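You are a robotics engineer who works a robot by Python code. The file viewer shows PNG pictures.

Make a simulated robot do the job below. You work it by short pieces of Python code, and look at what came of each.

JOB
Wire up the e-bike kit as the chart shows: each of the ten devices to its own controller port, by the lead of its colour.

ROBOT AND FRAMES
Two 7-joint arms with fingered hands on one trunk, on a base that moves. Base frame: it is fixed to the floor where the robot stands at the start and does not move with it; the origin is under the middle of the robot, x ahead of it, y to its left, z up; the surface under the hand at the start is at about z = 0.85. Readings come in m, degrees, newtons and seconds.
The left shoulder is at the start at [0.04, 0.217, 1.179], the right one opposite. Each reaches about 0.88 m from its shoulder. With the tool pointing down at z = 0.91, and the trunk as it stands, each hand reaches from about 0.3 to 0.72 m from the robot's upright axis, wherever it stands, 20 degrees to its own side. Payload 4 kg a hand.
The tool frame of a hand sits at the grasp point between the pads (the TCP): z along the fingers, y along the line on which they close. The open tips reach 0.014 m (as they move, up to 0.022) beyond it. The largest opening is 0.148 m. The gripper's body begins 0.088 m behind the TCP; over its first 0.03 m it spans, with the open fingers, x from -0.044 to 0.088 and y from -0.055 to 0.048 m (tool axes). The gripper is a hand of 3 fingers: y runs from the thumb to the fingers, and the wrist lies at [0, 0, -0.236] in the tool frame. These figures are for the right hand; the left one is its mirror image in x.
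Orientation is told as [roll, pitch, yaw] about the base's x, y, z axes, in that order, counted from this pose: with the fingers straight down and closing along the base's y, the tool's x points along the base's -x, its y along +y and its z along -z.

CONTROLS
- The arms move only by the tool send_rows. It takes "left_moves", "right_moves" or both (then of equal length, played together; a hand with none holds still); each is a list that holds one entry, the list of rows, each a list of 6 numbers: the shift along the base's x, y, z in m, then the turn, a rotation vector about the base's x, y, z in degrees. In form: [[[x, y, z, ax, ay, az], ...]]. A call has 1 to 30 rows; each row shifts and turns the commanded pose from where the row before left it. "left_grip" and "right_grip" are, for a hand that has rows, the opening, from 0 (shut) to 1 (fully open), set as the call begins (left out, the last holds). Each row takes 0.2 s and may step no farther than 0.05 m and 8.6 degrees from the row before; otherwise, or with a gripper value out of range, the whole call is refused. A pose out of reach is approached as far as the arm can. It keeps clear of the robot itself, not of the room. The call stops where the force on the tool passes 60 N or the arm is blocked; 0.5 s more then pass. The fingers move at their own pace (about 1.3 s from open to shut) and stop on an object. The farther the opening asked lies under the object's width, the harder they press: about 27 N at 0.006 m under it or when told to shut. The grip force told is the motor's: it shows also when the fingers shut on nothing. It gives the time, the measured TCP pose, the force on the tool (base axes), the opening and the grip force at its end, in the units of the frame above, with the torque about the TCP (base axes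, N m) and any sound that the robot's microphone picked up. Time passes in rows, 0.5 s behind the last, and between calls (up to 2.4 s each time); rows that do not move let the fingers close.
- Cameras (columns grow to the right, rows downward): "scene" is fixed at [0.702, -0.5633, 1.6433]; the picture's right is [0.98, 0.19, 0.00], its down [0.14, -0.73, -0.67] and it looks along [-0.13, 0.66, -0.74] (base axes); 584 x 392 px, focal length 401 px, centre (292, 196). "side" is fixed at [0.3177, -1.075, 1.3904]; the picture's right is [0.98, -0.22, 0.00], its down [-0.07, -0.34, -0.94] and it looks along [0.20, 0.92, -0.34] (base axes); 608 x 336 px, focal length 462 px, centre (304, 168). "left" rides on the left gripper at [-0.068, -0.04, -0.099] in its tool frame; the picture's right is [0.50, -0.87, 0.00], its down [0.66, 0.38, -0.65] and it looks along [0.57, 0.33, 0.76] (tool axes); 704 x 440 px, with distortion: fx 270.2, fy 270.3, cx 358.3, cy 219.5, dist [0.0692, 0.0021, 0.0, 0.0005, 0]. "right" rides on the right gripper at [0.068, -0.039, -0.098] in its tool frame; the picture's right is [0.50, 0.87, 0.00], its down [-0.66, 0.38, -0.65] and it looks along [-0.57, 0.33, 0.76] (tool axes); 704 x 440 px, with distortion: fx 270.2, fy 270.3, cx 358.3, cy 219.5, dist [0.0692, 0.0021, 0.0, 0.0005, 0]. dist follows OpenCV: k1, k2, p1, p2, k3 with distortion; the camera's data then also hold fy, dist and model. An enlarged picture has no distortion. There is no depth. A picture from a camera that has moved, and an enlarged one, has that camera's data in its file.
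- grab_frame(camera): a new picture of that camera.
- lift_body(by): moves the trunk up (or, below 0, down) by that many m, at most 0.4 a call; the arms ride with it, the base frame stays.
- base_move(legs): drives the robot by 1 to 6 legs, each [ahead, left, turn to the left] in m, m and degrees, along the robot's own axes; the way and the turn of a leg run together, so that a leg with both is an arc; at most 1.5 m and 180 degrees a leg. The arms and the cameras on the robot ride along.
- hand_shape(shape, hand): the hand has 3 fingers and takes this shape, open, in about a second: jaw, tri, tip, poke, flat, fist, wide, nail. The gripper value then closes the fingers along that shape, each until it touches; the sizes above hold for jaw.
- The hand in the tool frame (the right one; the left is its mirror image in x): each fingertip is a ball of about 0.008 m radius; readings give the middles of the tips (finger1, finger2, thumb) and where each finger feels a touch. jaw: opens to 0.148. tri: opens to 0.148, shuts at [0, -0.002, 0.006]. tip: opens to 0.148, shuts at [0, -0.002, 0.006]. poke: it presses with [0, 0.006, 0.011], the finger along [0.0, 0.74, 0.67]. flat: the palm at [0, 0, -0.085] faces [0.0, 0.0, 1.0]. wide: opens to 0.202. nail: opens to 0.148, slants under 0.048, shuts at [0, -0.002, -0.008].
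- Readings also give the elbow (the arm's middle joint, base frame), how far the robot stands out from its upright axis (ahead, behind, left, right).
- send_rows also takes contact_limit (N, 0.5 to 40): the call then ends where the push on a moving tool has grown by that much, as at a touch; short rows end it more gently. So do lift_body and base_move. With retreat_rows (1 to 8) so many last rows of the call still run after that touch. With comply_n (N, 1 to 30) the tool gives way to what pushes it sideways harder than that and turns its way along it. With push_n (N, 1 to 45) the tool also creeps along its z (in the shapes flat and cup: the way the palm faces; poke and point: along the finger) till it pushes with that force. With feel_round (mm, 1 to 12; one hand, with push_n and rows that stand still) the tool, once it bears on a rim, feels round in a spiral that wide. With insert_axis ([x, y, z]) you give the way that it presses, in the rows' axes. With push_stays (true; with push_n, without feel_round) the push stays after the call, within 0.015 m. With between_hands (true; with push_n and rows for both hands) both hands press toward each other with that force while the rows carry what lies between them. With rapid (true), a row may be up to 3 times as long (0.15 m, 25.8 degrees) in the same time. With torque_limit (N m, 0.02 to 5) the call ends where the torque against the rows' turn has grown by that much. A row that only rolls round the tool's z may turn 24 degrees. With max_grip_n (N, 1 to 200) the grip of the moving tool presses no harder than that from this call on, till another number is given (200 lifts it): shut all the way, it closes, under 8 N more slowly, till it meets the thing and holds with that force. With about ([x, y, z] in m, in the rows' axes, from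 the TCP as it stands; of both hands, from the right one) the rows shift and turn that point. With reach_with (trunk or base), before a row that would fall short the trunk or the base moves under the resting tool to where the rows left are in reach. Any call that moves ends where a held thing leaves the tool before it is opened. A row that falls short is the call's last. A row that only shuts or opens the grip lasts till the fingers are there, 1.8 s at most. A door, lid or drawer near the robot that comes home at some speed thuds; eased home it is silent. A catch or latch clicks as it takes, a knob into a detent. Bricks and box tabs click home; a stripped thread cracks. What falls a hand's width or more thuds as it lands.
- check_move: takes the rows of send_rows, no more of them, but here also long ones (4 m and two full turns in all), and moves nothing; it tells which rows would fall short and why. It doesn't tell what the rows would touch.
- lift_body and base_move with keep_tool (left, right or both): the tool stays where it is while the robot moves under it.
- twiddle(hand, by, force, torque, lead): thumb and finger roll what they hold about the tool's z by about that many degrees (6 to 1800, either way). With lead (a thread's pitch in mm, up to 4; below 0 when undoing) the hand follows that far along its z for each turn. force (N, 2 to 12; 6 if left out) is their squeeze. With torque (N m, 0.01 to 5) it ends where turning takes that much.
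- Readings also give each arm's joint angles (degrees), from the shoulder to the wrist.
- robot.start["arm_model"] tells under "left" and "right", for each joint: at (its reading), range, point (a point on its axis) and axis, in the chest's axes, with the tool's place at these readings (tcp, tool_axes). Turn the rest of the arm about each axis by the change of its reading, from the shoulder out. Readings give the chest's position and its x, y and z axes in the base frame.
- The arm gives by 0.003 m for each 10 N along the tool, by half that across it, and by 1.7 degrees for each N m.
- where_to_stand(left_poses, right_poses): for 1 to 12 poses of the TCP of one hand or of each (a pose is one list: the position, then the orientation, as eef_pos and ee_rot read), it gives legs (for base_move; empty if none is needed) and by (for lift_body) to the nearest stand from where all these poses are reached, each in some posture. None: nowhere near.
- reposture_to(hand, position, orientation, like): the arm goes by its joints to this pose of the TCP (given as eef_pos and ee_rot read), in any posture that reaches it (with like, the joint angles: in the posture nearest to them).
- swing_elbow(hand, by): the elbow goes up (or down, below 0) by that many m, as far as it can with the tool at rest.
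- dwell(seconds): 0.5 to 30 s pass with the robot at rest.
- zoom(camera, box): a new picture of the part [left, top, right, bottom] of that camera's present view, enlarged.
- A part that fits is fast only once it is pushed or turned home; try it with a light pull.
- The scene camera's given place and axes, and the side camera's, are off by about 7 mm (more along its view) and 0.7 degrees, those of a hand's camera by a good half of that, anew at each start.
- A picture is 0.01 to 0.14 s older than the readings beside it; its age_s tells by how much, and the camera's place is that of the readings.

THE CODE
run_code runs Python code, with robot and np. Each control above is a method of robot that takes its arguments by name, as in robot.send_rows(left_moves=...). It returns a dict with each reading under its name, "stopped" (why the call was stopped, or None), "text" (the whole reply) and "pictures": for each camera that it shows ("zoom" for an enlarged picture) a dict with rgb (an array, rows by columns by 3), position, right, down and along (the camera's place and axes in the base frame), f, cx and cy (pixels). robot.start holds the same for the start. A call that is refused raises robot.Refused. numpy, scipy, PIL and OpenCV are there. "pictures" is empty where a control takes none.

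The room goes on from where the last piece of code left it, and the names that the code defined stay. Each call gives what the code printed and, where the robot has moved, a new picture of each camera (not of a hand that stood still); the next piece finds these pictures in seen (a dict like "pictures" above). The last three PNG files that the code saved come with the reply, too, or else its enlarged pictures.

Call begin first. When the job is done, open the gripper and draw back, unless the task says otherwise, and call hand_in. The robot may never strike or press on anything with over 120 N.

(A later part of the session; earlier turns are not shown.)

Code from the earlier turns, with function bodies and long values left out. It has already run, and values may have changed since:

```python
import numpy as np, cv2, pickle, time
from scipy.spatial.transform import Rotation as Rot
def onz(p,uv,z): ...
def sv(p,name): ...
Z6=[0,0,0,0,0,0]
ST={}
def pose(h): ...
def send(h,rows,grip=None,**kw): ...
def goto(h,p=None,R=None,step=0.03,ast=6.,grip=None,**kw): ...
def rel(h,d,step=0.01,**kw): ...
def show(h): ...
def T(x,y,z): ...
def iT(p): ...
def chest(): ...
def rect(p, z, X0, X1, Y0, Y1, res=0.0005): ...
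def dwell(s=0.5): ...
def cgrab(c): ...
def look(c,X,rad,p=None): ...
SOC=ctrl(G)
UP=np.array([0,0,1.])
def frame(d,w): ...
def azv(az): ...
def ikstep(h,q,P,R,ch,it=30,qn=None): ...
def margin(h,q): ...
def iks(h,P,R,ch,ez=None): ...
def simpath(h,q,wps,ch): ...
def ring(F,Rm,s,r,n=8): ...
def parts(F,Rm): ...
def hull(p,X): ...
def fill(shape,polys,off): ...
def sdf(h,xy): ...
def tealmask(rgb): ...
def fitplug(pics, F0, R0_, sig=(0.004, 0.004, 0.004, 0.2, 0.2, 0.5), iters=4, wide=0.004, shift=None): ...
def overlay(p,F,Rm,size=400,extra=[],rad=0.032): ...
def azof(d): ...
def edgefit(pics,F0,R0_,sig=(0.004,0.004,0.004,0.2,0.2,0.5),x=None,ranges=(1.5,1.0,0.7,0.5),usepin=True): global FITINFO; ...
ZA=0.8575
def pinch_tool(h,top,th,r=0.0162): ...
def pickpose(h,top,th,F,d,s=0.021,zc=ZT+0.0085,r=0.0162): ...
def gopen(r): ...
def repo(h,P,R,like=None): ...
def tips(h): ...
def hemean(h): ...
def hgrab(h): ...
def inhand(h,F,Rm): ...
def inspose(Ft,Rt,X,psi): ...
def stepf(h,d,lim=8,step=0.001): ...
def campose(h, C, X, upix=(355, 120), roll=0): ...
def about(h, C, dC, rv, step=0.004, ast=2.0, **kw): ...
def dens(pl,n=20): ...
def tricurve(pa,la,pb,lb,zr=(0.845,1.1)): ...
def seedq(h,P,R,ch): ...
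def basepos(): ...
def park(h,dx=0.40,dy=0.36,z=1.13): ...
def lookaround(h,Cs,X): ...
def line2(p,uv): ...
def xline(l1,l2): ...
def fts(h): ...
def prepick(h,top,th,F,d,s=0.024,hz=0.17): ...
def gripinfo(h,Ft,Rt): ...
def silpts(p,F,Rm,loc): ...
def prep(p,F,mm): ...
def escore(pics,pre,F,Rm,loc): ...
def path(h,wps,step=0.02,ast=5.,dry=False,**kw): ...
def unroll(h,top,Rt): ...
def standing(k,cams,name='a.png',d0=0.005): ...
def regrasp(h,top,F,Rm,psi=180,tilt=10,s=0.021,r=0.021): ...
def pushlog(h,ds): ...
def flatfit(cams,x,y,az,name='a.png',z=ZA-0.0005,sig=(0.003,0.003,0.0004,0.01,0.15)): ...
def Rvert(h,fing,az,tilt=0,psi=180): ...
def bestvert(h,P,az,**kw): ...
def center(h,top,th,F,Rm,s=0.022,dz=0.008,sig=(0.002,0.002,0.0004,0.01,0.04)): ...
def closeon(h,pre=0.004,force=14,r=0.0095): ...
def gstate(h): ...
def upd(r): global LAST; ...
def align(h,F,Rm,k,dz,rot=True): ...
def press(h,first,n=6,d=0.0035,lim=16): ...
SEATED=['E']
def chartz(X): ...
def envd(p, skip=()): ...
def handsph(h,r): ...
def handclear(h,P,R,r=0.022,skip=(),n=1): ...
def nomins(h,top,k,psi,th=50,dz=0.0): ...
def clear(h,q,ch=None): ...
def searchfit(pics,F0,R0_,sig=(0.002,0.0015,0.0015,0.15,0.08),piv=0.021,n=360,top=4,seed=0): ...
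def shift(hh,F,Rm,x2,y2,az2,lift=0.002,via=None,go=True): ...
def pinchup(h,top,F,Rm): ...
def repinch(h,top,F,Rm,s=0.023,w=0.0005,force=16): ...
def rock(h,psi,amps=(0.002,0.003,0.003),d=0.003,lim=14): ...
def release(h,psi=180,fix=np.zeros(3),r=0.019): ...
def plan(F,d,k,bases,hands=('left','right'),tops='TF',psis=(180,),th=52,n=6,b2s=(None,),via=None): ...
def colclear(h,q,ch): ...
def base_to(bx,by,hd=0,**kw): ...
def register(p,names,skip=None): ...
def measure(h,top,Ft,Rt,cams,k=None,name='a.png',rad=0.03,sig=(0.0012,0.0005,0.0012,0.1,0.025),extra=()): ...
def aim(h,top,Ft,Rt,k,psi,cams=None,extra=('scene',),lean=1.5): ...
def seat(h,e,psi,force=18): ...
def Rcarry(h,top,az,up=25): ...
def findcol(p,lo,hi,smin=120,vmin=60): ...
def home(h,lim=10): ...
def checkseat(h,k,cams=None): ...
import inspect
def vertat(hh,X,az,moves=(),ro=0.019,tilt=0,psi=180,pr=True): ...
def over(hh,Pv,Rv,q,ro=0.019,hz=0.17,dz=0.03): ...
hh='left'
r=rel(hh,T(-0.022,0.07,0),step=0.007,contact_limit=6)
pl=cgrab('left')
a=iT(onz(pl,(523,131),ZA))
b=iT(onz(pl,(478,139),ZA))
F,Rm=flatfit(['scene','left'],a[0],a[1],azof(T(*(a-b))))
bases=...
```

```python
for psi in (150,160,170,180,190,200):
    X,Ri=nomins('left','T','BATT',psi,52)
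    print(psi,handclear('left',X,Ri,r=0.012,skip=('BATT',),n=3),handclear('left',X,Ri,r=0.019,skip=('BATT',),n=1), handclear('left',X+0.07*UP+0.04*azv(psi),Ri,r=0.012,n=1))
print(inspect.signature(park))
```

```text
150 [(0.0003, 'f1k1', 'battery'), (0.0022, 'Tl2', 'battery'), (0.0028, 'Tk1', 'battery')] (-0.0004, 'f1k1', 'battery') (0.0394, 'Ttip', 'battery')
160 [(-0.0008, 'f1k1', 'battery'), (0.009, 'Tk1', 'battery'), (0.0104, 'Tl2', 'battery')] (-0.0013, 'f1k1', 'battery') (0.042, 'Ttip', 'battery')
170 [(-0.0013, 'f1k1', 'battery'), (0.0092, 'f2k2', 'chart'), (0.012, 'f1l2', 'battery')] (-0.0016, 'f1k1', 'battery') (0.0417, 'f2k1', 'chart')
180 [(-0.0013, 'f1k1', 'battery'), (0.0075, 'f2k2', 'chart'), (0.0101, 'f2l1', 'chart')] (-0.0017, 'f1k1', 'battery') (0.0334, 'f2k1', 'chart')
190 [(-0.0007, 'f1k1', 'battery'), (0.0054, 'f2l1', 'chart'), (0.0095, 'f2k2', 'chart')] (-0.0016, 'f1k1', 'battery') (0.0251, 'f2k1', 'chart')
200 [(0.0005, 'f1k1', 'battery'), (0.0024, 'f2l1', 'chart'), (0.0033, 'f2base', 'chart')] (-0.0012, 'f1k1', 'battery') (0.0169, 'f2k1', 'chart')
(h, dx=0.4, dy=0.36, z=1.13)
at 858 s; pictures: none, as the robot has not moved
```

```python
h='left'; top='T'; th=52; k='BATT'; psi=172
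goto(h,np.r_[pose(h)[0][:2],1.07])
base_to(0.10,0.02,-15); show(h)
F,Rm=flatfit(['scene'],*iT(F)[:2],azof(Rm[:,0]),sig=(0.001,0.001,0.0003,0.01,0.03))
prepick(h,top,th,F,Rm[:,0],s=0.0235)
F,Rm,pz=center(h,top,th,F,Rm,s=0.0235,sig=(0.003,0.003,0.0004,0.01,0.04))
sv(overlay(pz,F,Rm,400),'a.png')
X,Ri=nomins(h,top,k,psi,th); Pp,Rp=pose(h)
print(path(h,[(Pp+0.08*UP,Rp),(X+0.1*UP+0.08*azv(psi),Ri),(X+0.03*UP,Ri),(X,Ri)],dry=True))
```

```text
base [  0.0986   0.0218 -15.1   ]
left p [0.6484, 0.2038, 1.0701] rpy [-0.1, -0.3, 25.6] F [-1.4, -1.2, 0.1] gap 0.0169 gf 0.0 q [106.6, 38.5, -93.2, 89.2, -118.1, 119.6, -47.9] elb [0.4682, 0.4206, 1.2657]
flat [ 0.5915 -0.109   0.8569] -75.6 107 [116]
q [  57.   42.  -78.  115. -141.   45.    4.] (0.074, 'table') (0.173, 'table')
left p [0.5905, 0.0093, 0.9015] rpy [-51.8, -0.1, 23.6] F [-0.2, 1.0, -0.3] gap 0.028 gf 0.1 q [58.6, 42.6, -75.3, 118.8, -140.6, 51.1, 3.8] elb [0.427, 0.4478, 1.0402]
plug [ 0.5907 -0.108   0.8568] -75.7 pinch [-0.0232  0.0017  0.0088] yaw -0.1 [119]
plug [ 0.5915 -0.1091  0.8568] -75.6 pinch [-0.0235 -0.0007  0.0083] yaw -0.0 [108]
sim [  90.   48. -109.   64. -115.   45. -157.] 0.0001 13 (0.084, 'wall')
True
at 871 s; pictures: scene, right, left, side, a.png
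```

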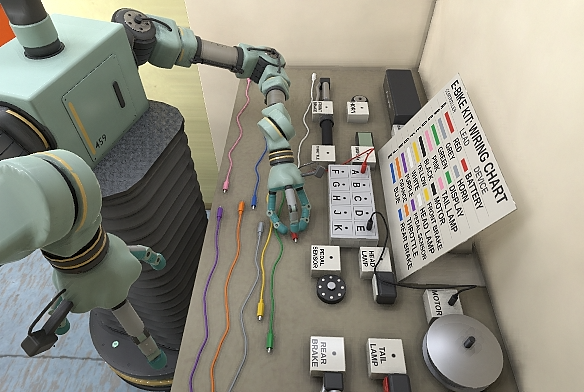

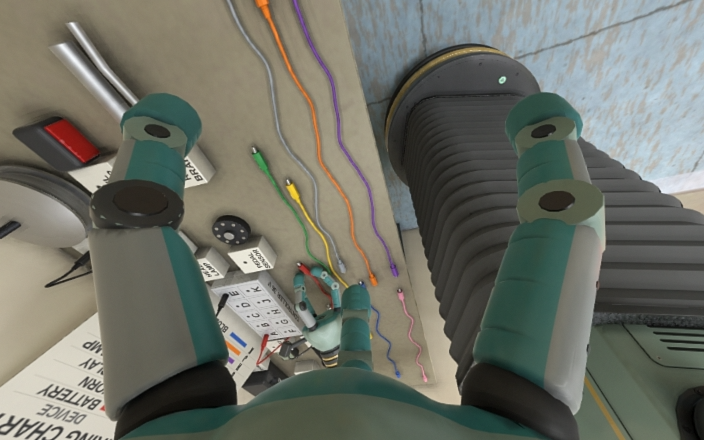

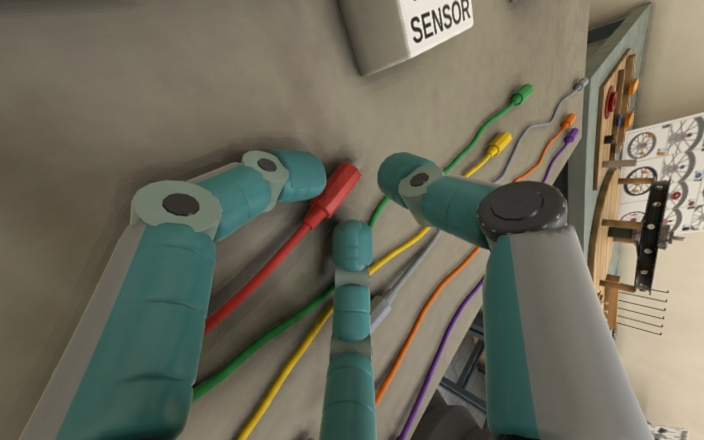

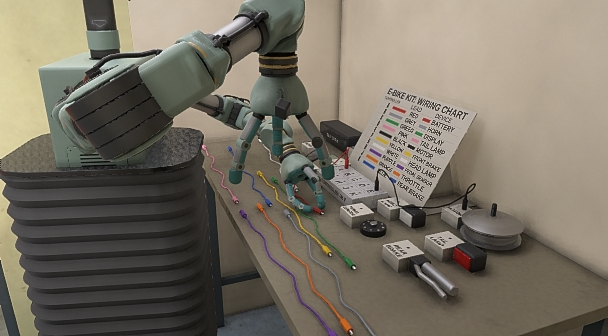

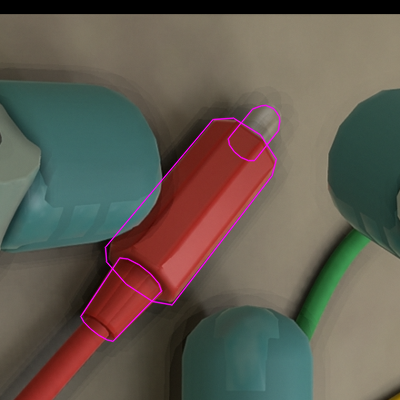

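```python
from scipy.spatial.transform import Slerp
def slerp(Ra,Rb,t): return Rot.from_rotvec(t*Rot.from_matrix(Rb@Ra.T).as_rotvec()).as_matrix()@Ra
psi=175
wp=lambda P1,R1:[(pose(h)[0]+0.06*UP,pose(h)[1]),(T(0.66,0.17,1.08),slerp(pose(h)[1],R1,0.6)),(P1+0.10*UP+0.06*azv(psi),R1),(P1,R1)]
X,Ri=nomins(h,top,k,psi,th); assert path(h,wp(X+0.03*UP,Ri),dry=True)
F,Rm,Ft,Rt=pinchup(h,top,F,Rm)
P1,R1=inspose(Ft,Rt,SOC[k]+0.03*UP,psi)
assert path(h,wp(P1,R1),step=0.03,ast=7); gstate(h)
e,Ft,Rt=aim(h,top,Ft,Rt,k,psi,extra=()); print(iT(e)*1000)
```

```text
sim [  92.   49. -106.   66. -120.   52. -155.] 0.0001 17 (0.078, 'wall')
STOPPED: stopped in row 8 (left hand): the force on the tool changed by as much as was asked; the commanded pose now lies on the row's line, as far along as the tool got
touch1 0.8712 [[-0.0221, 0.0183, 0.0121], [0.0225, 0.0184, 0.0118], None]
STOPPED: stopped in row 5 (left hand): the force on the tool changed by as much as was asked; the commanded pose now lies on the row's line, as far along as the tool got
touch2 0.8683 [0.7, -0.2, 2.6]
shut 0.864 [0.35, 0.62, 3.81] 13.8 [[-0.0105, 0.0018, 0.0042], [0.0099, 0.0026, 0.0039], [0.0002, -0.0079, 0.0031]] [[-0.0056, 0.003, 0.005], [0.006, 0.0025, 0.0056], [-0.0004, -0.004, 0.0061]]
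879.5 gf 14.2 gap 0.0118 [[-0.0116, 0.003, 0.004], [0.0109, 0.0036, 0.0034], [0.0006, -0.0076, 0.0033]] [[-0.0063, 0.0037, 0.0048], [0.0061, 0.0039, 0.0048], [-0.0003, -0.0027, 0.0059]]
879.5 d [ 0.256 -0.967 -0.015] x [ 1.5 -0.1  1.1  0.7  0.4] score 36 [41] | theta 53 pinch [-23.1   0.4   1.9] | tip-hole None []
sim [  92.   48. -105.   65. -119.   54. -157.] 0.0001 15 (0.079, 'wall')
887.8 gf 14.1 gap 0.0107 [[-0.0097, 0.0028, 0.0038], [0.0099, 0.0028, 0.0033], [0.0, -0.0044, 0.0022]] [[-0.0062, 0.0045, 0.0054], [0.0062, 0.0037, 0.0053], [0.0005, 0.0001, 0.003]]
887.8 d [-0.033  0.01  -0.999] x [-0.5  0.3 -1.7 -2.   0. ] score 44 [51] | theta 51 pinch [-22.3  -0.4   4.2] | tip-hole [ 0.3 -0.4 20.9] [(1, [-1.0, -1.3, -1.6])]
888.9 d [ 0.028 -0.004 -1.   ] x [-0.1  0.  -0.5  0.4 -0. ] score 45 [48] | theta 52 pinch [-22.3  -0.1   4.7] | tip-hole [ 1.3 -0.5  7.2] [(1, [-0.1, -0.5, -0.4])]
889.5 d [ 0.023 -0.002 -1.   ] x [ 0.  -0.  -0.1 -0.2  0.1] score 45 [51] | theta 51 pinch [-22.3  -0.1   4.8] | tip-hole [1.2 0.2 4.9] [(1, [-0.9, -0.6, -1.5])]
[-0.754  -0.1603 -4.7541]
at 890 s; pictures: scene, left, side, b.png, a.png
```

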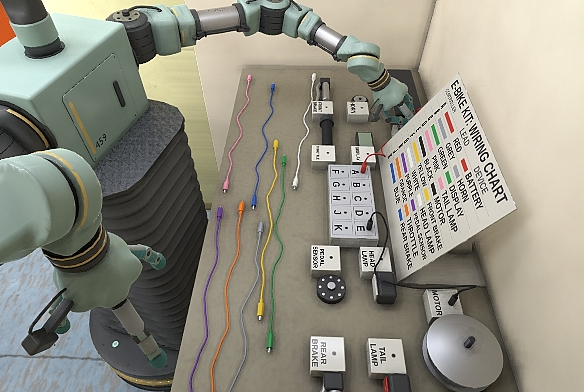

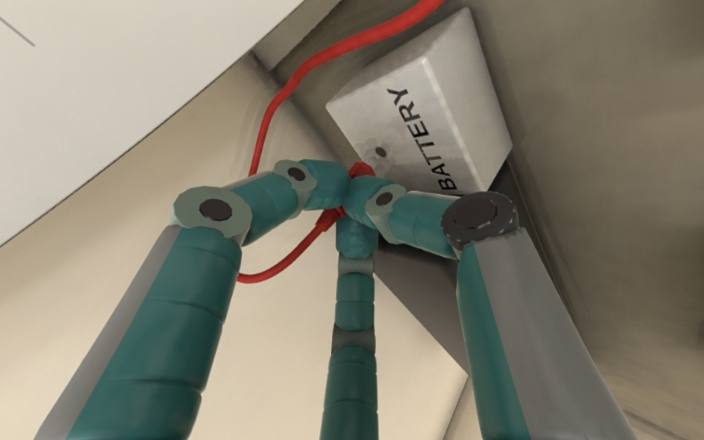

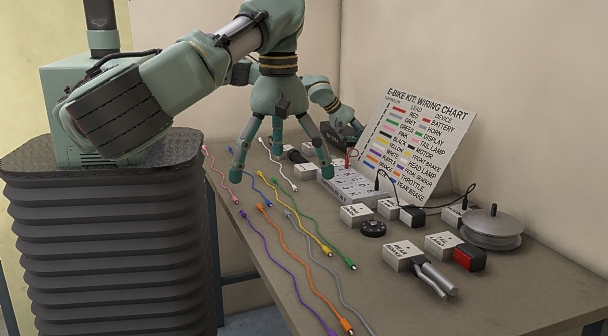

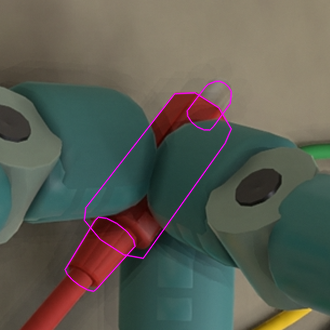

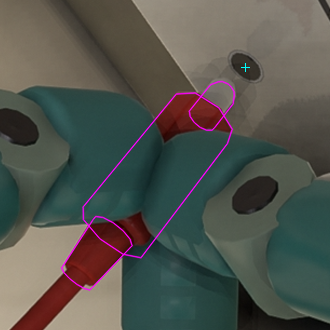

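```python
res=seat(h,e,psi); print(res)
if res=='snap':
    home(h); release(h,psi); checkseat(h,k)
```

```text
891.0 [0.9022 0.2654 0.9151] F [ 0.9 -0.9  2.3] gf 17.8 [[-0.0044, 0.0041, 0.0076], [0.0057, 0.0052, 0.0072], None]
891.8 [0.9022 0.2668 0.9137] F [-0.3 -0.9  5.3] gf 18.5 [[-0.0046, 0.0051, 0.0064], [0.0056, 0.0047, 0.0062], None]
892.5 [0.9025 0.267  0.9117] F [0.1 1.1 7.7] gf 18.2 [[-0.0048, 0.005, 0.0072], [0.006, 0.0058, 0.0081], None]
rock 894.7 [0.902  0.2655 0.9123] F [0.5 0.1 8.9] [[-0.0052, 0.0047, 0.0082], [0.006, 0.0054, 0.008], None]
rock 897.1 [0.9014 0.2651 0.9084] F [-0.3 -1.5 11.1] [[-0.0049, 0.0053, 0.0062], [0.0065, 0.0061, 0.0101], None]
  >> heard: snap
rock 899.4 [0.9003 0.2652 0.9074] F [ 0.1 -0.6  9. ] [[-0.0054, 0.0041, 0.0076], [0.0054, 0.0055, 0.0093], None]
snap
home [0.9028 0.2643 0.9077] [ 0.3  0.5 13.6] True
unloaded [ 0.5 -1.3  3.9]
[-0.2 -2.3  1.1] [None, [0.0342, 0.0111, -0.0023], None]
BATT face-hole mm [ 0.3 -0.7  1.8] d [-0.027  0.066 -0.997] 41 [39]
at 905 s; pictures: scene, left, side, a.png
```

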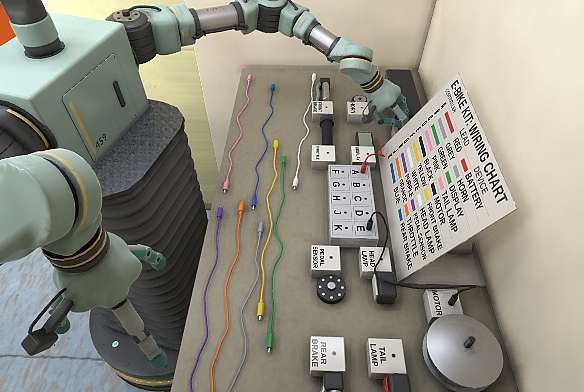

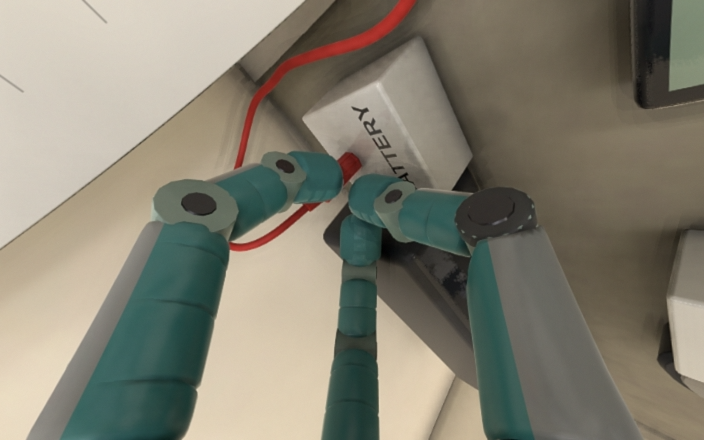

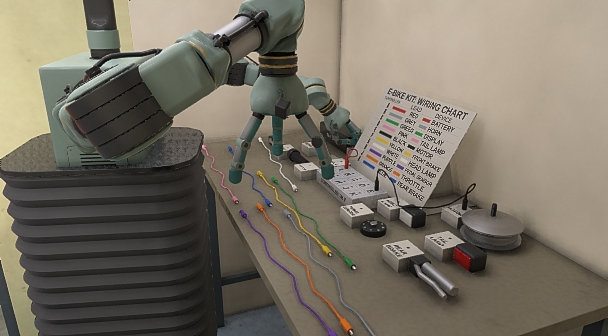

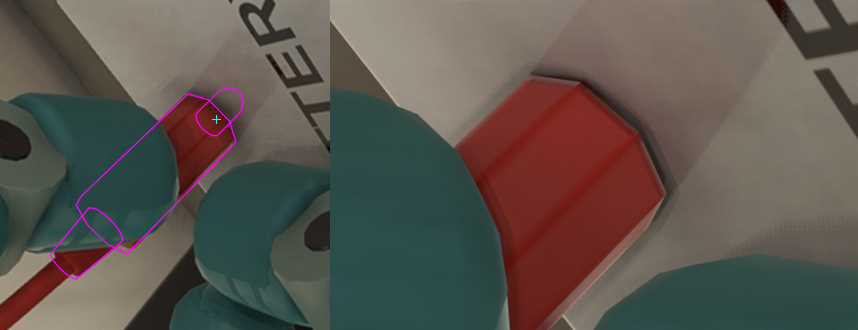

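```python
r=rel(h,0.04*azv(psi)+0.012*UP,step=0.008,contact_limit=2.5); print(r.get(h+'_touch')); dwell()
checkseat(h,k); SEATED.append('BATT')
r=rel(h,0.05*azv(psi)+0.12*UP,step=0.015); dwell(); sv(look('scene',T(0.8,0.15,0.88),0.2),'b.png')
```

```text
None
BATT face-hole mm [-0.3  0.9  0.6] d [ 0.009 -0.025 -1.   ] 22 [36]
at 911 s; pictures: scene, left, side, a.png, b.png
```

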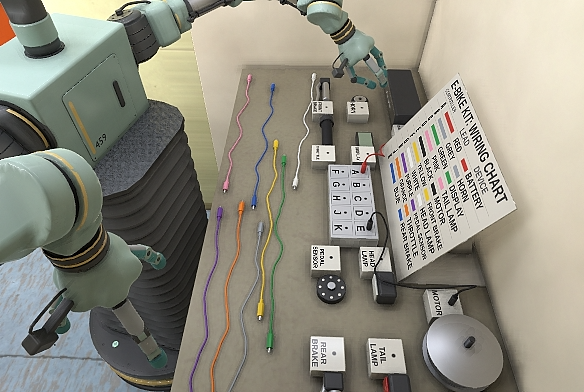

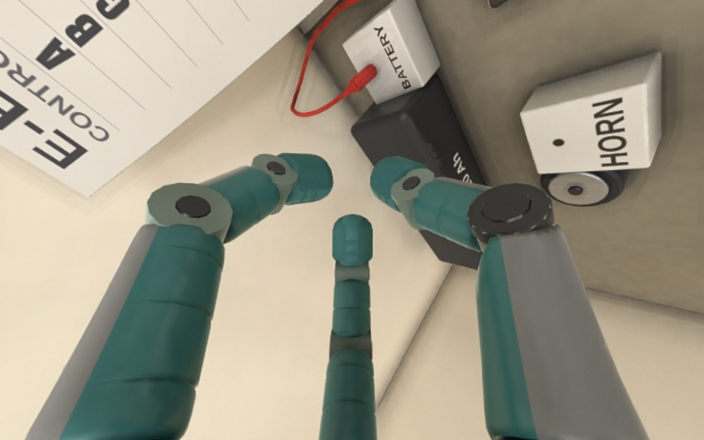

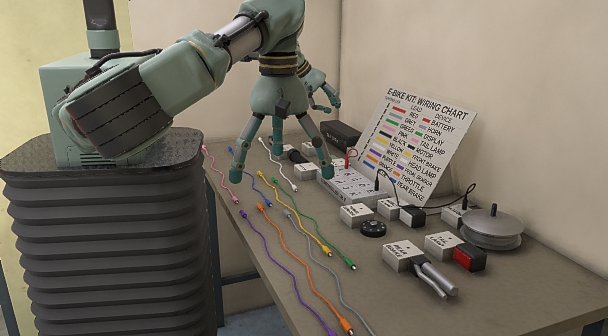

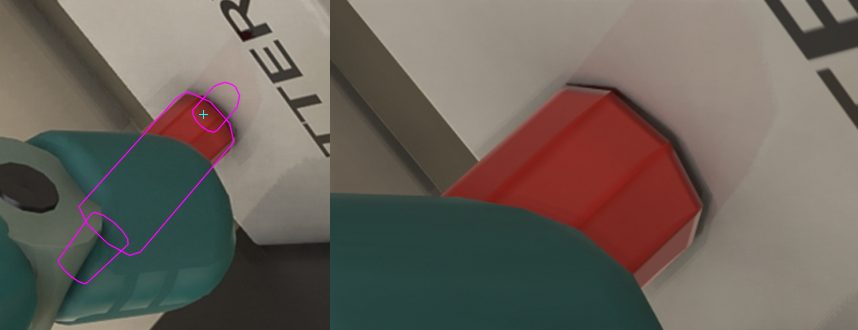

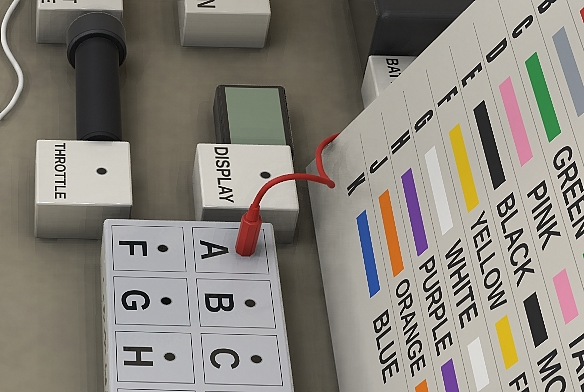

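```python
checkseat('left','BATT')
S0=list(SEATED)
def tryc(k,seated,h='left',psis=(150,165,180,195,210)):
    global SEATED
    SEATED[:]=seated
    for psi in psis:
        X,Ri=nomins(h,'T',k,psi,51)
        print(k,h,psi,handclear(h,X,Ri,r=0.012,skip=(k,'ctrl'),n=2),handclear(h,X+0.005*UP,Ri,r=0.019,skip=(k,'ctrl')))
    SEATED[:]=S0
tryc('B',S0+['C']); tryc('B',S0+['C'],'right',(180,)); tryc('D',S0+['C']); tryc('H',S0+['B','C','D','G','J']); tryc('DISP',S0);tryc('HORN',S0)
```

```text
BATT face-hole mm [-0.1  1.   2.9] d [ 0.038  0.064 -0.997] 89 [102]
B left 150 [(0.0086, 'f1k1', 'plugA'), (0.0123, 'f1l2', 'plugA')] (0.0113, 'f1k1', 'plugA')
B left 165 [(0.0047, 'f1k1', 'plugA'), (0.0079, 'f2k1', 'plugC')] (0.0063, 'f1k1', 'plugA')
B left 180 [(0.0044, 'f1k1', 'plugA'), (0.0044, 'f2k1', 'plugC')] (0.0048, 'f1k1', 'plugA')
B left 195 [(0.0047, 'f2k1', 'plugC'), (0.0079, 'f1k1', 'plugA')] (0.0063, 'f2k1', 'plugC')
B left 210 [(0.0086, 'f2k1', 'plugC'), (0.0123, 'f2l2', 'plugC')] (0.0113, 'f2k1', 'plugC')
B right 180 [(0.0044, 'f1k1', 'plugA'), (0.0044, 'f2k1', 'plugC')] (0.0048, 'f1k1', 'plugA')
D left 150 [(0.0086, 'f1k1', 'plugC'), (0.0123, 'f1l2', 'plugC')] (0.0113, 'f1k1', 'plugC')
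D left 165 [(0.0047, 'f1k1', 'plugC'), (0.0079, 'f2k1', 'plugE')] (0.0063, 'f1k1', 'plugC')
D left 180 [(0.0044, 'f1k1', 'plugC'), (0.0044, 'f2k1', 'plugE')] (0.0048, 'f1k1', 'plugC')
D left 195 [(0.0047, 'f2k1', 'plugE'), (0.0079, 'f1k1', 'plugC')] (0.0063, 'f2k1', 'plugE')
D left 210 [(0.0086, 'f2k1', 'plugE'), (0.0123, 'f2l2', 'plugE')] (0.0113, 'f2k1', 'plugE')
H left 150 [(0.0086, 'f1k1', 'plugG'), (0.0123, 'f1l2', 'plugG')] (0.0113, 'f1k1', 'plugG')
H left 165 [(0.0047, 'f1k1', 'plugG'), (0.0079, 'f2k1', 'plugJ')] (0.0063, 'f1k1', 'plugG')
H left 180 [(0.0044, 'f1k1', 'plugG'), (0.0044, 'f2k1', 'plugJ')] (0.0048, 'f1k1', 'plugG')
H left 195 [(0.0047, 'f2k1', 'plugJ'), (0.0079, 'f1k1', 'plugG')] (0.0063, 'f2k1', 'plugJ')
H left 210 [(0.0086, 'f2k1', 'plugJ'), (0.0123, 'f2l2', 'plugJ')] (0.0113, 'f2k1', 'plugJ')
DISP left 150 [(0.0146, 'Tk1', 'display'), (0.0205, 'Tl2', 'display')] (0.0152, 'Tk1', 'display')
DISP left 165 [(0.0198, 'Tk2', 'THR'), (0.0204, 'Tk1', 'display')] (0.0212, 'Tk1', 'display')
DISP left 180 [(0.0183, 'Tk2', 'THR'), (0.0283, 'Tk1', 'display')] (0.0204, 'Tk2', 'THR')
DISP left 195 [(0.0198, 'Tk2', 'THR'), (0.0299, 'f1tip', 'display')] (0.0216, 'Tk2', 'THR')
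DISP left 210 [(0.0249, 'Tk2', 'THR'), (0.0306, 'f1tip', 'display')] (0.0264, 'Tk2', 'THR')
HORN left 150 [(0.0094, 'Tk1', 'horn'), (0.0132, 'Tl2', 'horn')] (0.0097, 'Tk1', 'horn')
HORN left 165 [(0.0163, 'Tk1', 'horn'), (0.0198, 'Tk2', 'FRONT')] (0.0165, 'Tk1', 'horn')
HORN left 180 [(0.0183, 'Tk2', 'FRONT'), (0.0246, 'f1tip', 'horn')] (0.0204, 'Tk2', 'FRONT')
HORN left 195 [(0.0198, 'Tk2', 'FRONT'), (0.0249, 'f1tip', 'horn')] (0.0216, 'Tk2', 'FRONT')
HORN left 210 [(0.0249, 'Tk2', 'FRONT'), (0.0257, 'f1tip', 'horn')] (0.0264, 'Tk2', 'FRONT')
at 911 s; pictures: a.png
```

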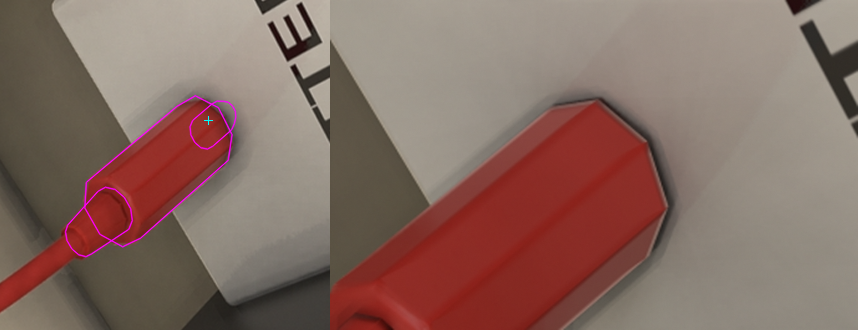

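```python
def lowview(h,X,Cs,ups=((355,120),(200,120),(520,120),(355,60)),rolls=(0,20,-20,40,-40,180),n=4):
    c=[]
    for C in Cs:
        for up in ups:
            for ro in rolls:
                P,R=campose(h,C,X,up,ro); hc=handclear(h,P,R,r=ST[h+'_finger_gap']/2+0.008)
                lo=min((P+R@v)[2]-r_ for v,r_,nm in handsph(h,0.02))
                if hc[0]<0.02 or lo<0.88: continue
                o,w,mm,_=simpath(h,np.array(ST[h+'_joint angles']),[(P,R)],chest())
                if w>0.002: continue
                cl=clear(h,o[-1])
                if cl[0]<0.03: continue
                da=np.degrees(Rot.from_matrix(R@pose(h)[1].T).magnitude())
                c.append((min(mm,20)+min(hc[0],0.035)*500-da*0.1-(C[2]-X[2])*200,iT(C),up,ro,hc,cl,o[-1],P,R))
    c.sort(key=lambda t:-t[0])
    for t in c[:n]: print(round(t[0]),*t[1:7])
    return c
c=lowview('left',SOC['BATT'],[T(0.70,0.28,0.945),T(0.70,0.28,0.96),T(0.65,0.28,0.95),T(0.72,0.34,0.945)])
```

```text
20 [0.7  0.28 0.96] (355, 120) -40 (0.039, 'Tk2', 'HORN') (0.04, 'wall') [  84.   72. -101.   97. -143.   31. -150.]
17 [0.7  0.28 0.96] (520, 120) -40 (0.0473, 'cam', 'throttle') (0.036, 'wall') [  77.   73.  -99.   90. -140.  -11. -145.]
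12 [0.72  0.34  0.945] (355, 60) -40 (0.0324, 'Ttip', 'battery') (0.039, 'wall') [  95.   72. -123.   85. -122.   -4. -160.]
8 [0.7   0.28  0.945] (355, 120) -40 (0.0287, 'Tk2', 'HORN') (0.04, 'wall') [  79.   72.  -99.   98. -155.   28. -139.]
at 911 s; pictures: none, as the robot has not moved
```

```python
h='left'
P,R=pose(h); assert path(h,[(P+T(-0.14,0.0,0.05),R)],step=0.03)
base_to(0.10,-0.10,0); show('left'); show('right')
c=lowview('left',SOC['BATT'],[T(0.70,0.28,0.945),T(0.70,0.28,0.96),T(0.65,0.28,0.95),T(0.72,0.34,0.945),T(0.66,0.25,0.96)])
```

```text
sim [ 116.   78.  -99.  130. -140.   96. -146.] 0.0 14 (0.017, 'wall')
base [ 0.0998 -0.1023 -0.5   ]
left p [0.5166, 0.379, 1.098] rpy [40.3, 0.1, -71.0] F [0.8, -0.1, -0.1] gap 0.0214 gf 0.0 q [113.7, 78.5, -95.1, 131.5, -140.6, 98.4, -146.8] elb [0.1589, 0.4998, 1.2256]
right p [0.5494, -0.3798, 1.1306] rpy [-0.1, 0.0, 68.9] F [0.3, -0.7, -1.1] gap 0.146 gf 0.0 q [120.3, 67.3, -92.1, 113.3, -121.9, 139.2, 26.2] elb [0.3853, -0.5881, 1.2675]
15 [0.66 0.25 0.96] (355, 120) -40 (0.045, 'Tk2', 'throttle') (0.126, 'wall') [  86.   62. -104.   91. -142.   26. -149.]
14 [0.7  0.28 0.96] (355, 60) -40 (0.047, 'Tk2', 'HORN') (0.127, 'FRONT') [  88.   58. -108.   79. -135.   14. -153.]
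12 [0.7   0.28  0.945] (355, 60) -40 (0.035, 'cam', 'throttle') (0.107, 'FRONT') [  80.   59.  -99.   80. -152.   13. -141.]
12 [0.65 0.28 0.95] (355, 120) -40 (0.0371, 'Tk2', 'throttle') (0.118, 'wall') [  92.   64. -115.   87. -125.    9. -160.]
at 916 s; pictures: scene, right, left, side
```

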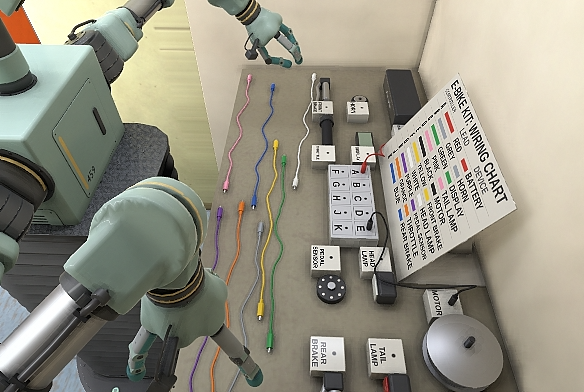

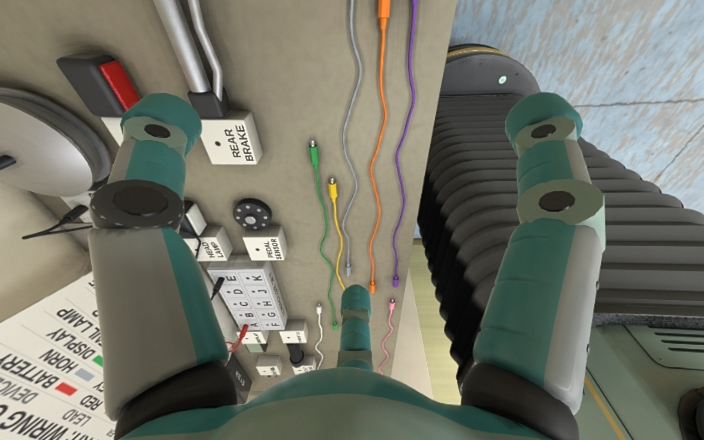

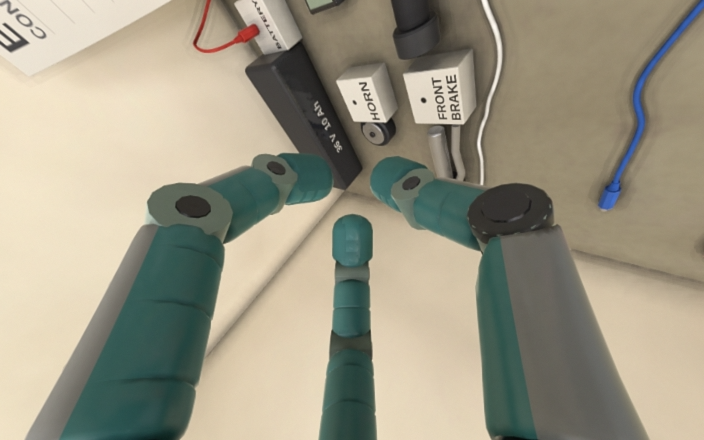

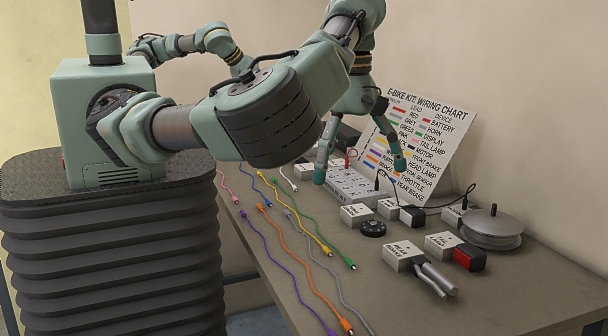

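```python
P,R=c[0][7:9]
assert path('left',[(P+0.08*UP,R),(P,R)],step=0.025); dwell()
pl=cgrab('left'); z=look('left',SOC['BATT']+0.01*UP,0.02,pl); sv(z,'a.png')
F,Rm=checkseat('left','BATT')
sv(z,'b.png')
```

```text
sim [  86.   62. -103.   91. -142.   26. -150.] 0.0001 8 (0.119, 'wall')
BATT face-hole mm [0.  0.1 1.2] d [ 0.003  0.064 -0.998] 123 [121]
at 920 s; pictures: scene, left, side, a.png, b.png
```

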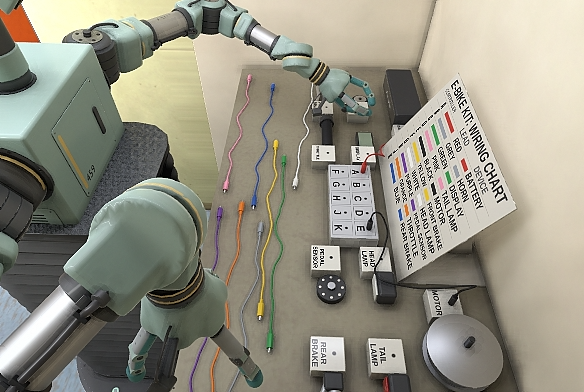

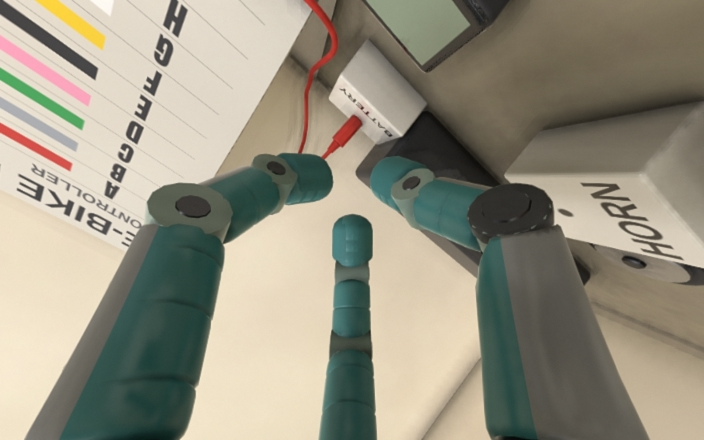

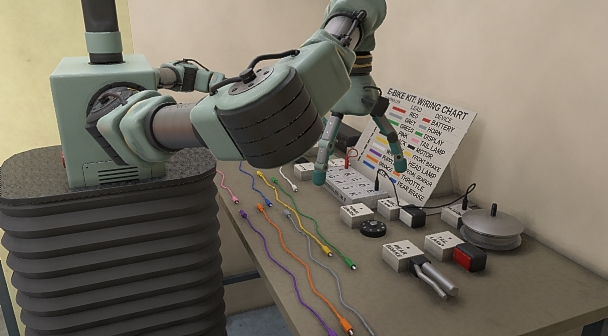

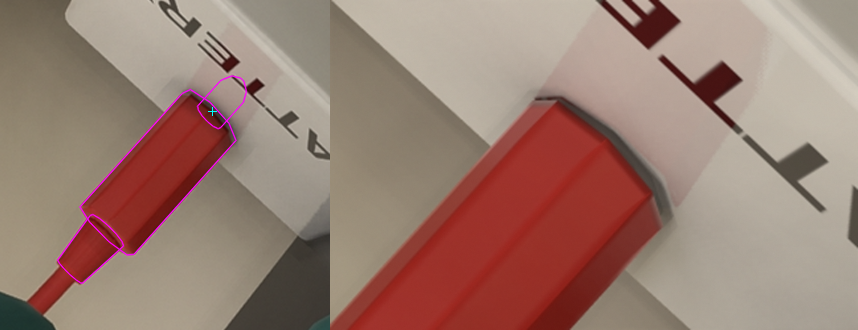

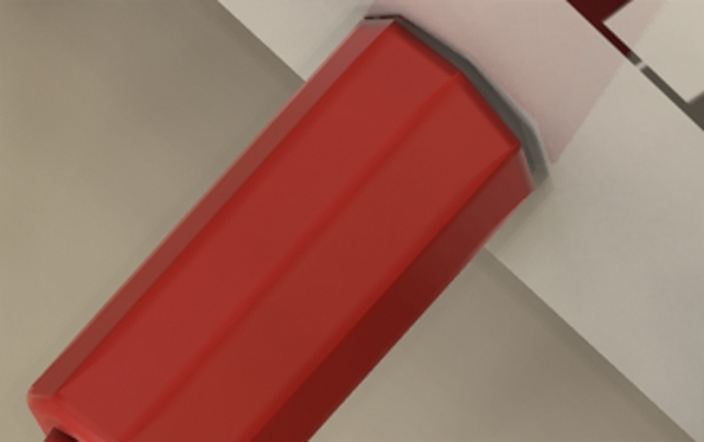

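```python
P,R=pose('left'); assert path('left',[(P+T(-0.03,0,0.12),R)],step=0.03)
park('left',dx=0.38,dy=0.40)
z=look('scene',T(0.58,0.15,0.86),0.33); sv(rect(z,0.853,0.38,0.82,-0.2,0.5,res=0.0006),'a.png')
F,Rm=flatfit(['scene','side'],0.55,0.19,90,name='b.png')
bases=[(0.10,-0.1,0),(0.10,-0.05,0),(0.10,-0.1,15),(0.1,-0.02,0),(0.06,-0.1,0)]
o=plan(F,Rm[:,0],'DISP',bases,hands=('right',),tops='T',psis=(165,180,195,210),n=4)
o=plan(F,Rm[:,0],'C',bases,hands=('right',),tops='T',psis=(165,180,195,210),n=4)
```

```text
sim [  99.   68. -100.  101. -129.   43. -167.] 0.0001 5 (0.107, 'wall')
left p [0.4305, 0.3676, 1.1301] rpy [0.1, -0.2, 128.7] F [-0.5, 0.4, 0.2] gap 0.0214 gf 0.0 q [122.1, 70.1, -94.8, 110.1, -125.8, 141.7, 17.4] elb [0.1931, 0.487, 1.2645]
flat [0.5504 0.1825 0.8571] 90.4 83 [57, 46]
18 right T (0.1, -0.1, 15) None 210 [  63.   18.  -81.   95. -126.   46.  -14.] [  91.   -5. -116.   51. -118.   52. -137.] 18 (0.065, 'table') 0.136 (0.093, 'cableA') (0.0256, 'f1k2', 'THR') (0.0142, 'Tk2', 'ctrl')
11 right T (0.1, -0.1, 15) None 195 [  63.   18.  -81.   95. -126.   46.  -14.] [  91.  -12. -119.   43. -121.   61. -126.] 11 (0.065, 'table') 0.136 (0.108, 'cableA') (0.0256, 'f1k2', 'THR') (0.0201, 'Tk2', 'THR')
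10 right T (0.1, -0.02, 0) None 210 [  63.   13.  -82.   92. -113.   49.  -34.] [  89.  -13. -112.   47. -114.   49. -150.] 10 (0.063, 'table') 0.117 (0.094, 'cableA') (0.0256, 'f1k2', 'THR') (0.0142, 'Tk2', 'ctrl')
4 right T (0.1, -0.02, 0) None 195 [  63.   13.  -82.   92. -113.   49.  -34.] [  90.  -19. -115.   42. -120.   57. -134.] 4 (0.063, 'table') 0.117 (0.111, 'cableA') (0.0256, 'f1k2', 'THR') (0.0201, 'Tk2', 'THR')
25 right T (0.1, -0.05, 0) None 195 [  63.    8.  -83.   88. -113.   49.  -33.] [  98.    5. -119.   80. -133.   56. -115.] 28 (0.064, 'table') 0.102 (0.132, 'cableE') (0.0256, 'f1k2', 'THR') (0.0424, 'f2k2', 'plugE')
25 right T (0.1, -0.05, 0) None 210 [  63.    8.  -83.   88. -113.   49.  -33.] [  95.   11. -114.   80. -127.   48. -135.] 32 (0.064, 'table') 0.102 (0.115, 'cableE') (0.0256, 'f1k2', 'THR') (0.0435, 'f2k2', 'plugE')
25 right T (0.1, -0.1, 15) None 210 [  63.   18.  -81.   95. -126.   46.  -14.] [  98.   23. -119.   91. -137.   53. -120.] 26 (0.065, 'table') 0.136 (0.112, 'cableE') (0.0256, 'f1k2', 'THR') (0.0435, 'f2k2', 'plugE')
25 right T (0.1, -0.02, 0) None 195 [  63.   13.  -82.   92. -113.   49.  -34.] [  98.    9. -119.   84. -135.   56. -116.] 27 (0.063, 'table') 0.117 (0.133, 'cableE') (0.0256, 'f1k2', 'THR') (0.0424, 'f2k2', 'plugE')
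at 926 s; pictures: scene, left, side, a.png, b.png
```

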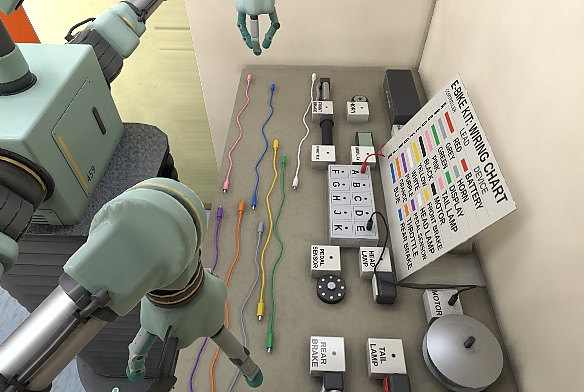

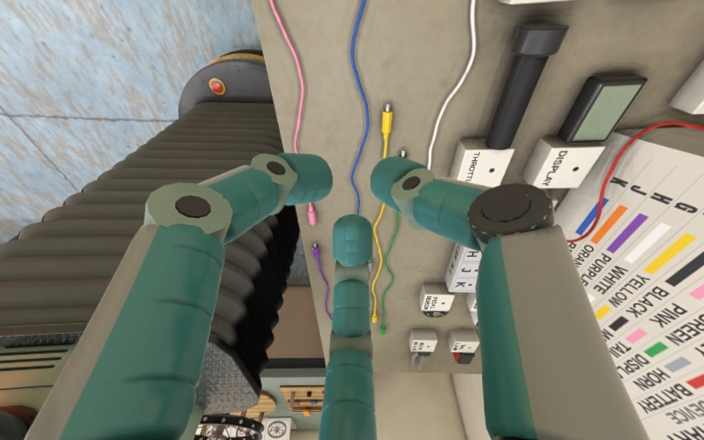

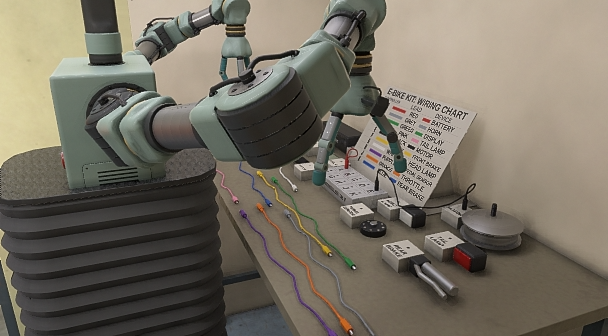

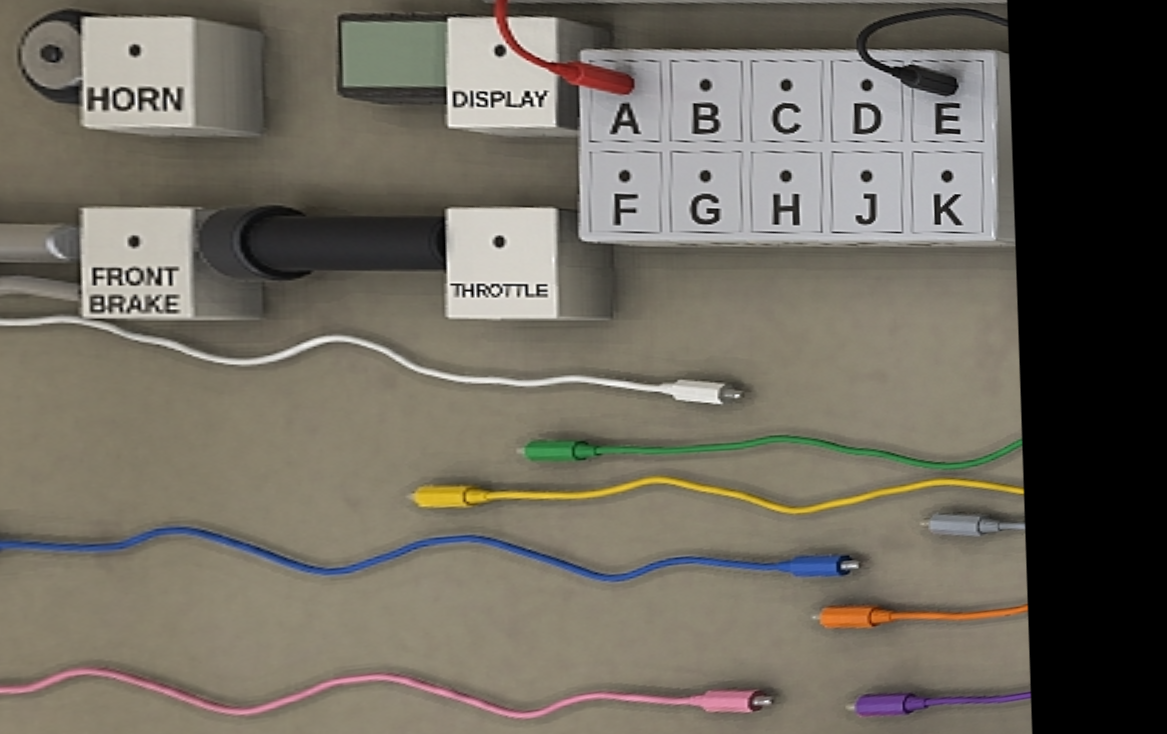

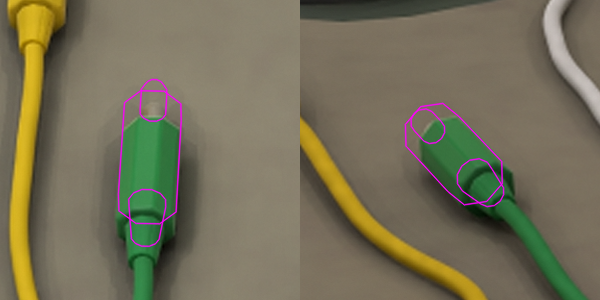

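```python
F,Rm=flatfit(['scene','side'],0.5503,0.176,90,name='b.png',sig=(0.0015,0.001,0.0004,0.01,0.05))
o=plan(F,Rm[:,0],'C',[(0.1,-0.1,0),(0.1,-0.08,0)],hands=('right',),tops='T',psis=(180,195),n=4)
h='right'; top='T'; k='C'; psi=190
base_to(0.1,-0.08,0)
prepick(h,top,th,F,Rm[:,0],s=0.022)
F,Rm,pz=center(h,top,th,F,Rm,s=0.022,sig=(0.002,0.002,0.0004,0.01,0.04))
sv(overlay(pz,F,Rm,400),'a.png')
wp=lambda P1,R1:[(pose(h)[0]+0.07*UP,pose(h)[1]),(P1+0.07*UP+0.06*azv(psi),R1),(P1,R1)]
X,Ri=nomins(h,top,k,psi,th); print(path(h,wp(X+0.03*UP,Ri)+[(X,Ri)],dry=True))
```

```text
flat [0.5508 0.1746 0.8571] 89.7 153 [89, 75]
21 right T (0.1, -0.08, 0) None 195 [  70.    5.  -93.   85. -106.   38.  -25.] [ 100.   -1. -123.   76. -128.   53. -113.] 22 (0.085, 'table') 0.105 (0.134, 'cableE') (0.0305, 'f1l2', 'THR') (0.0424, 'f2k2', 'plugE')
18 right T (0.1, -0.1, 0) None 195 [  71.    2.  -94.   82. -106.   37.  -25.] [  99.   -4. -123.   73. -126.   53. -114.] 19 (0.085, 'table') 0.096 (0.132, 'cableE') (0.0305, 'f1l2', 'THR') (0.0424, 'f2k2', 'plugE')
14 right T (0.1, -0.08, 0) None 180 [  70.    5.  -93.   85. -106.   38.  -25.] [ 101.   -8. -126.   71. -127.   63. -103.] 15 (0.085, 'table') 0.105 (0.15, 'cableA') (0.0305, 'f1l2', 'THR') (0.0451, 'f1l2', 'plugA')
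11 right T (0.1, -0.1, 0) None 180 [  71.    2.  -94.   82. -106.   37.  -25.] [ 100.  -11. -126.   67. -125.   63. -105.] 12 (0.085, 'table') 0.096 (0.149, 'cableA') (0.0305, 'f1l2', 'THR') (0.0451, 'f1l2', 'plugA')
base [ 0.1    -0.0802  0.2   ]
q [  63.    6.  -84.   86. -115.   47.  -30.] (0.069, 'table') (0.174, 'table')
right p [0.5213, 0.2376, 0.901] rpy [-51.9, -0.1, -171.1] F [-0.2, -0.4, -0.2] gap 0.0284 gf 0.0 q [67.1, 6.5, -83.1, 90.3, -116.4, 49.5, -25.1] elb [0.5217, -0.227, 1.0408]
plug [0.5508 0.1738 0.8571] 89.9 pinch [-0.0218  0.0001  0.0102] yaw 0.2 [107]
sim [  98.   -1. -120.   76. -133.   60. -110.] 0.0 22 (0.117, 'table')
True
at 938 s; pictures: scene, right, left, side, b.png, a.png
```

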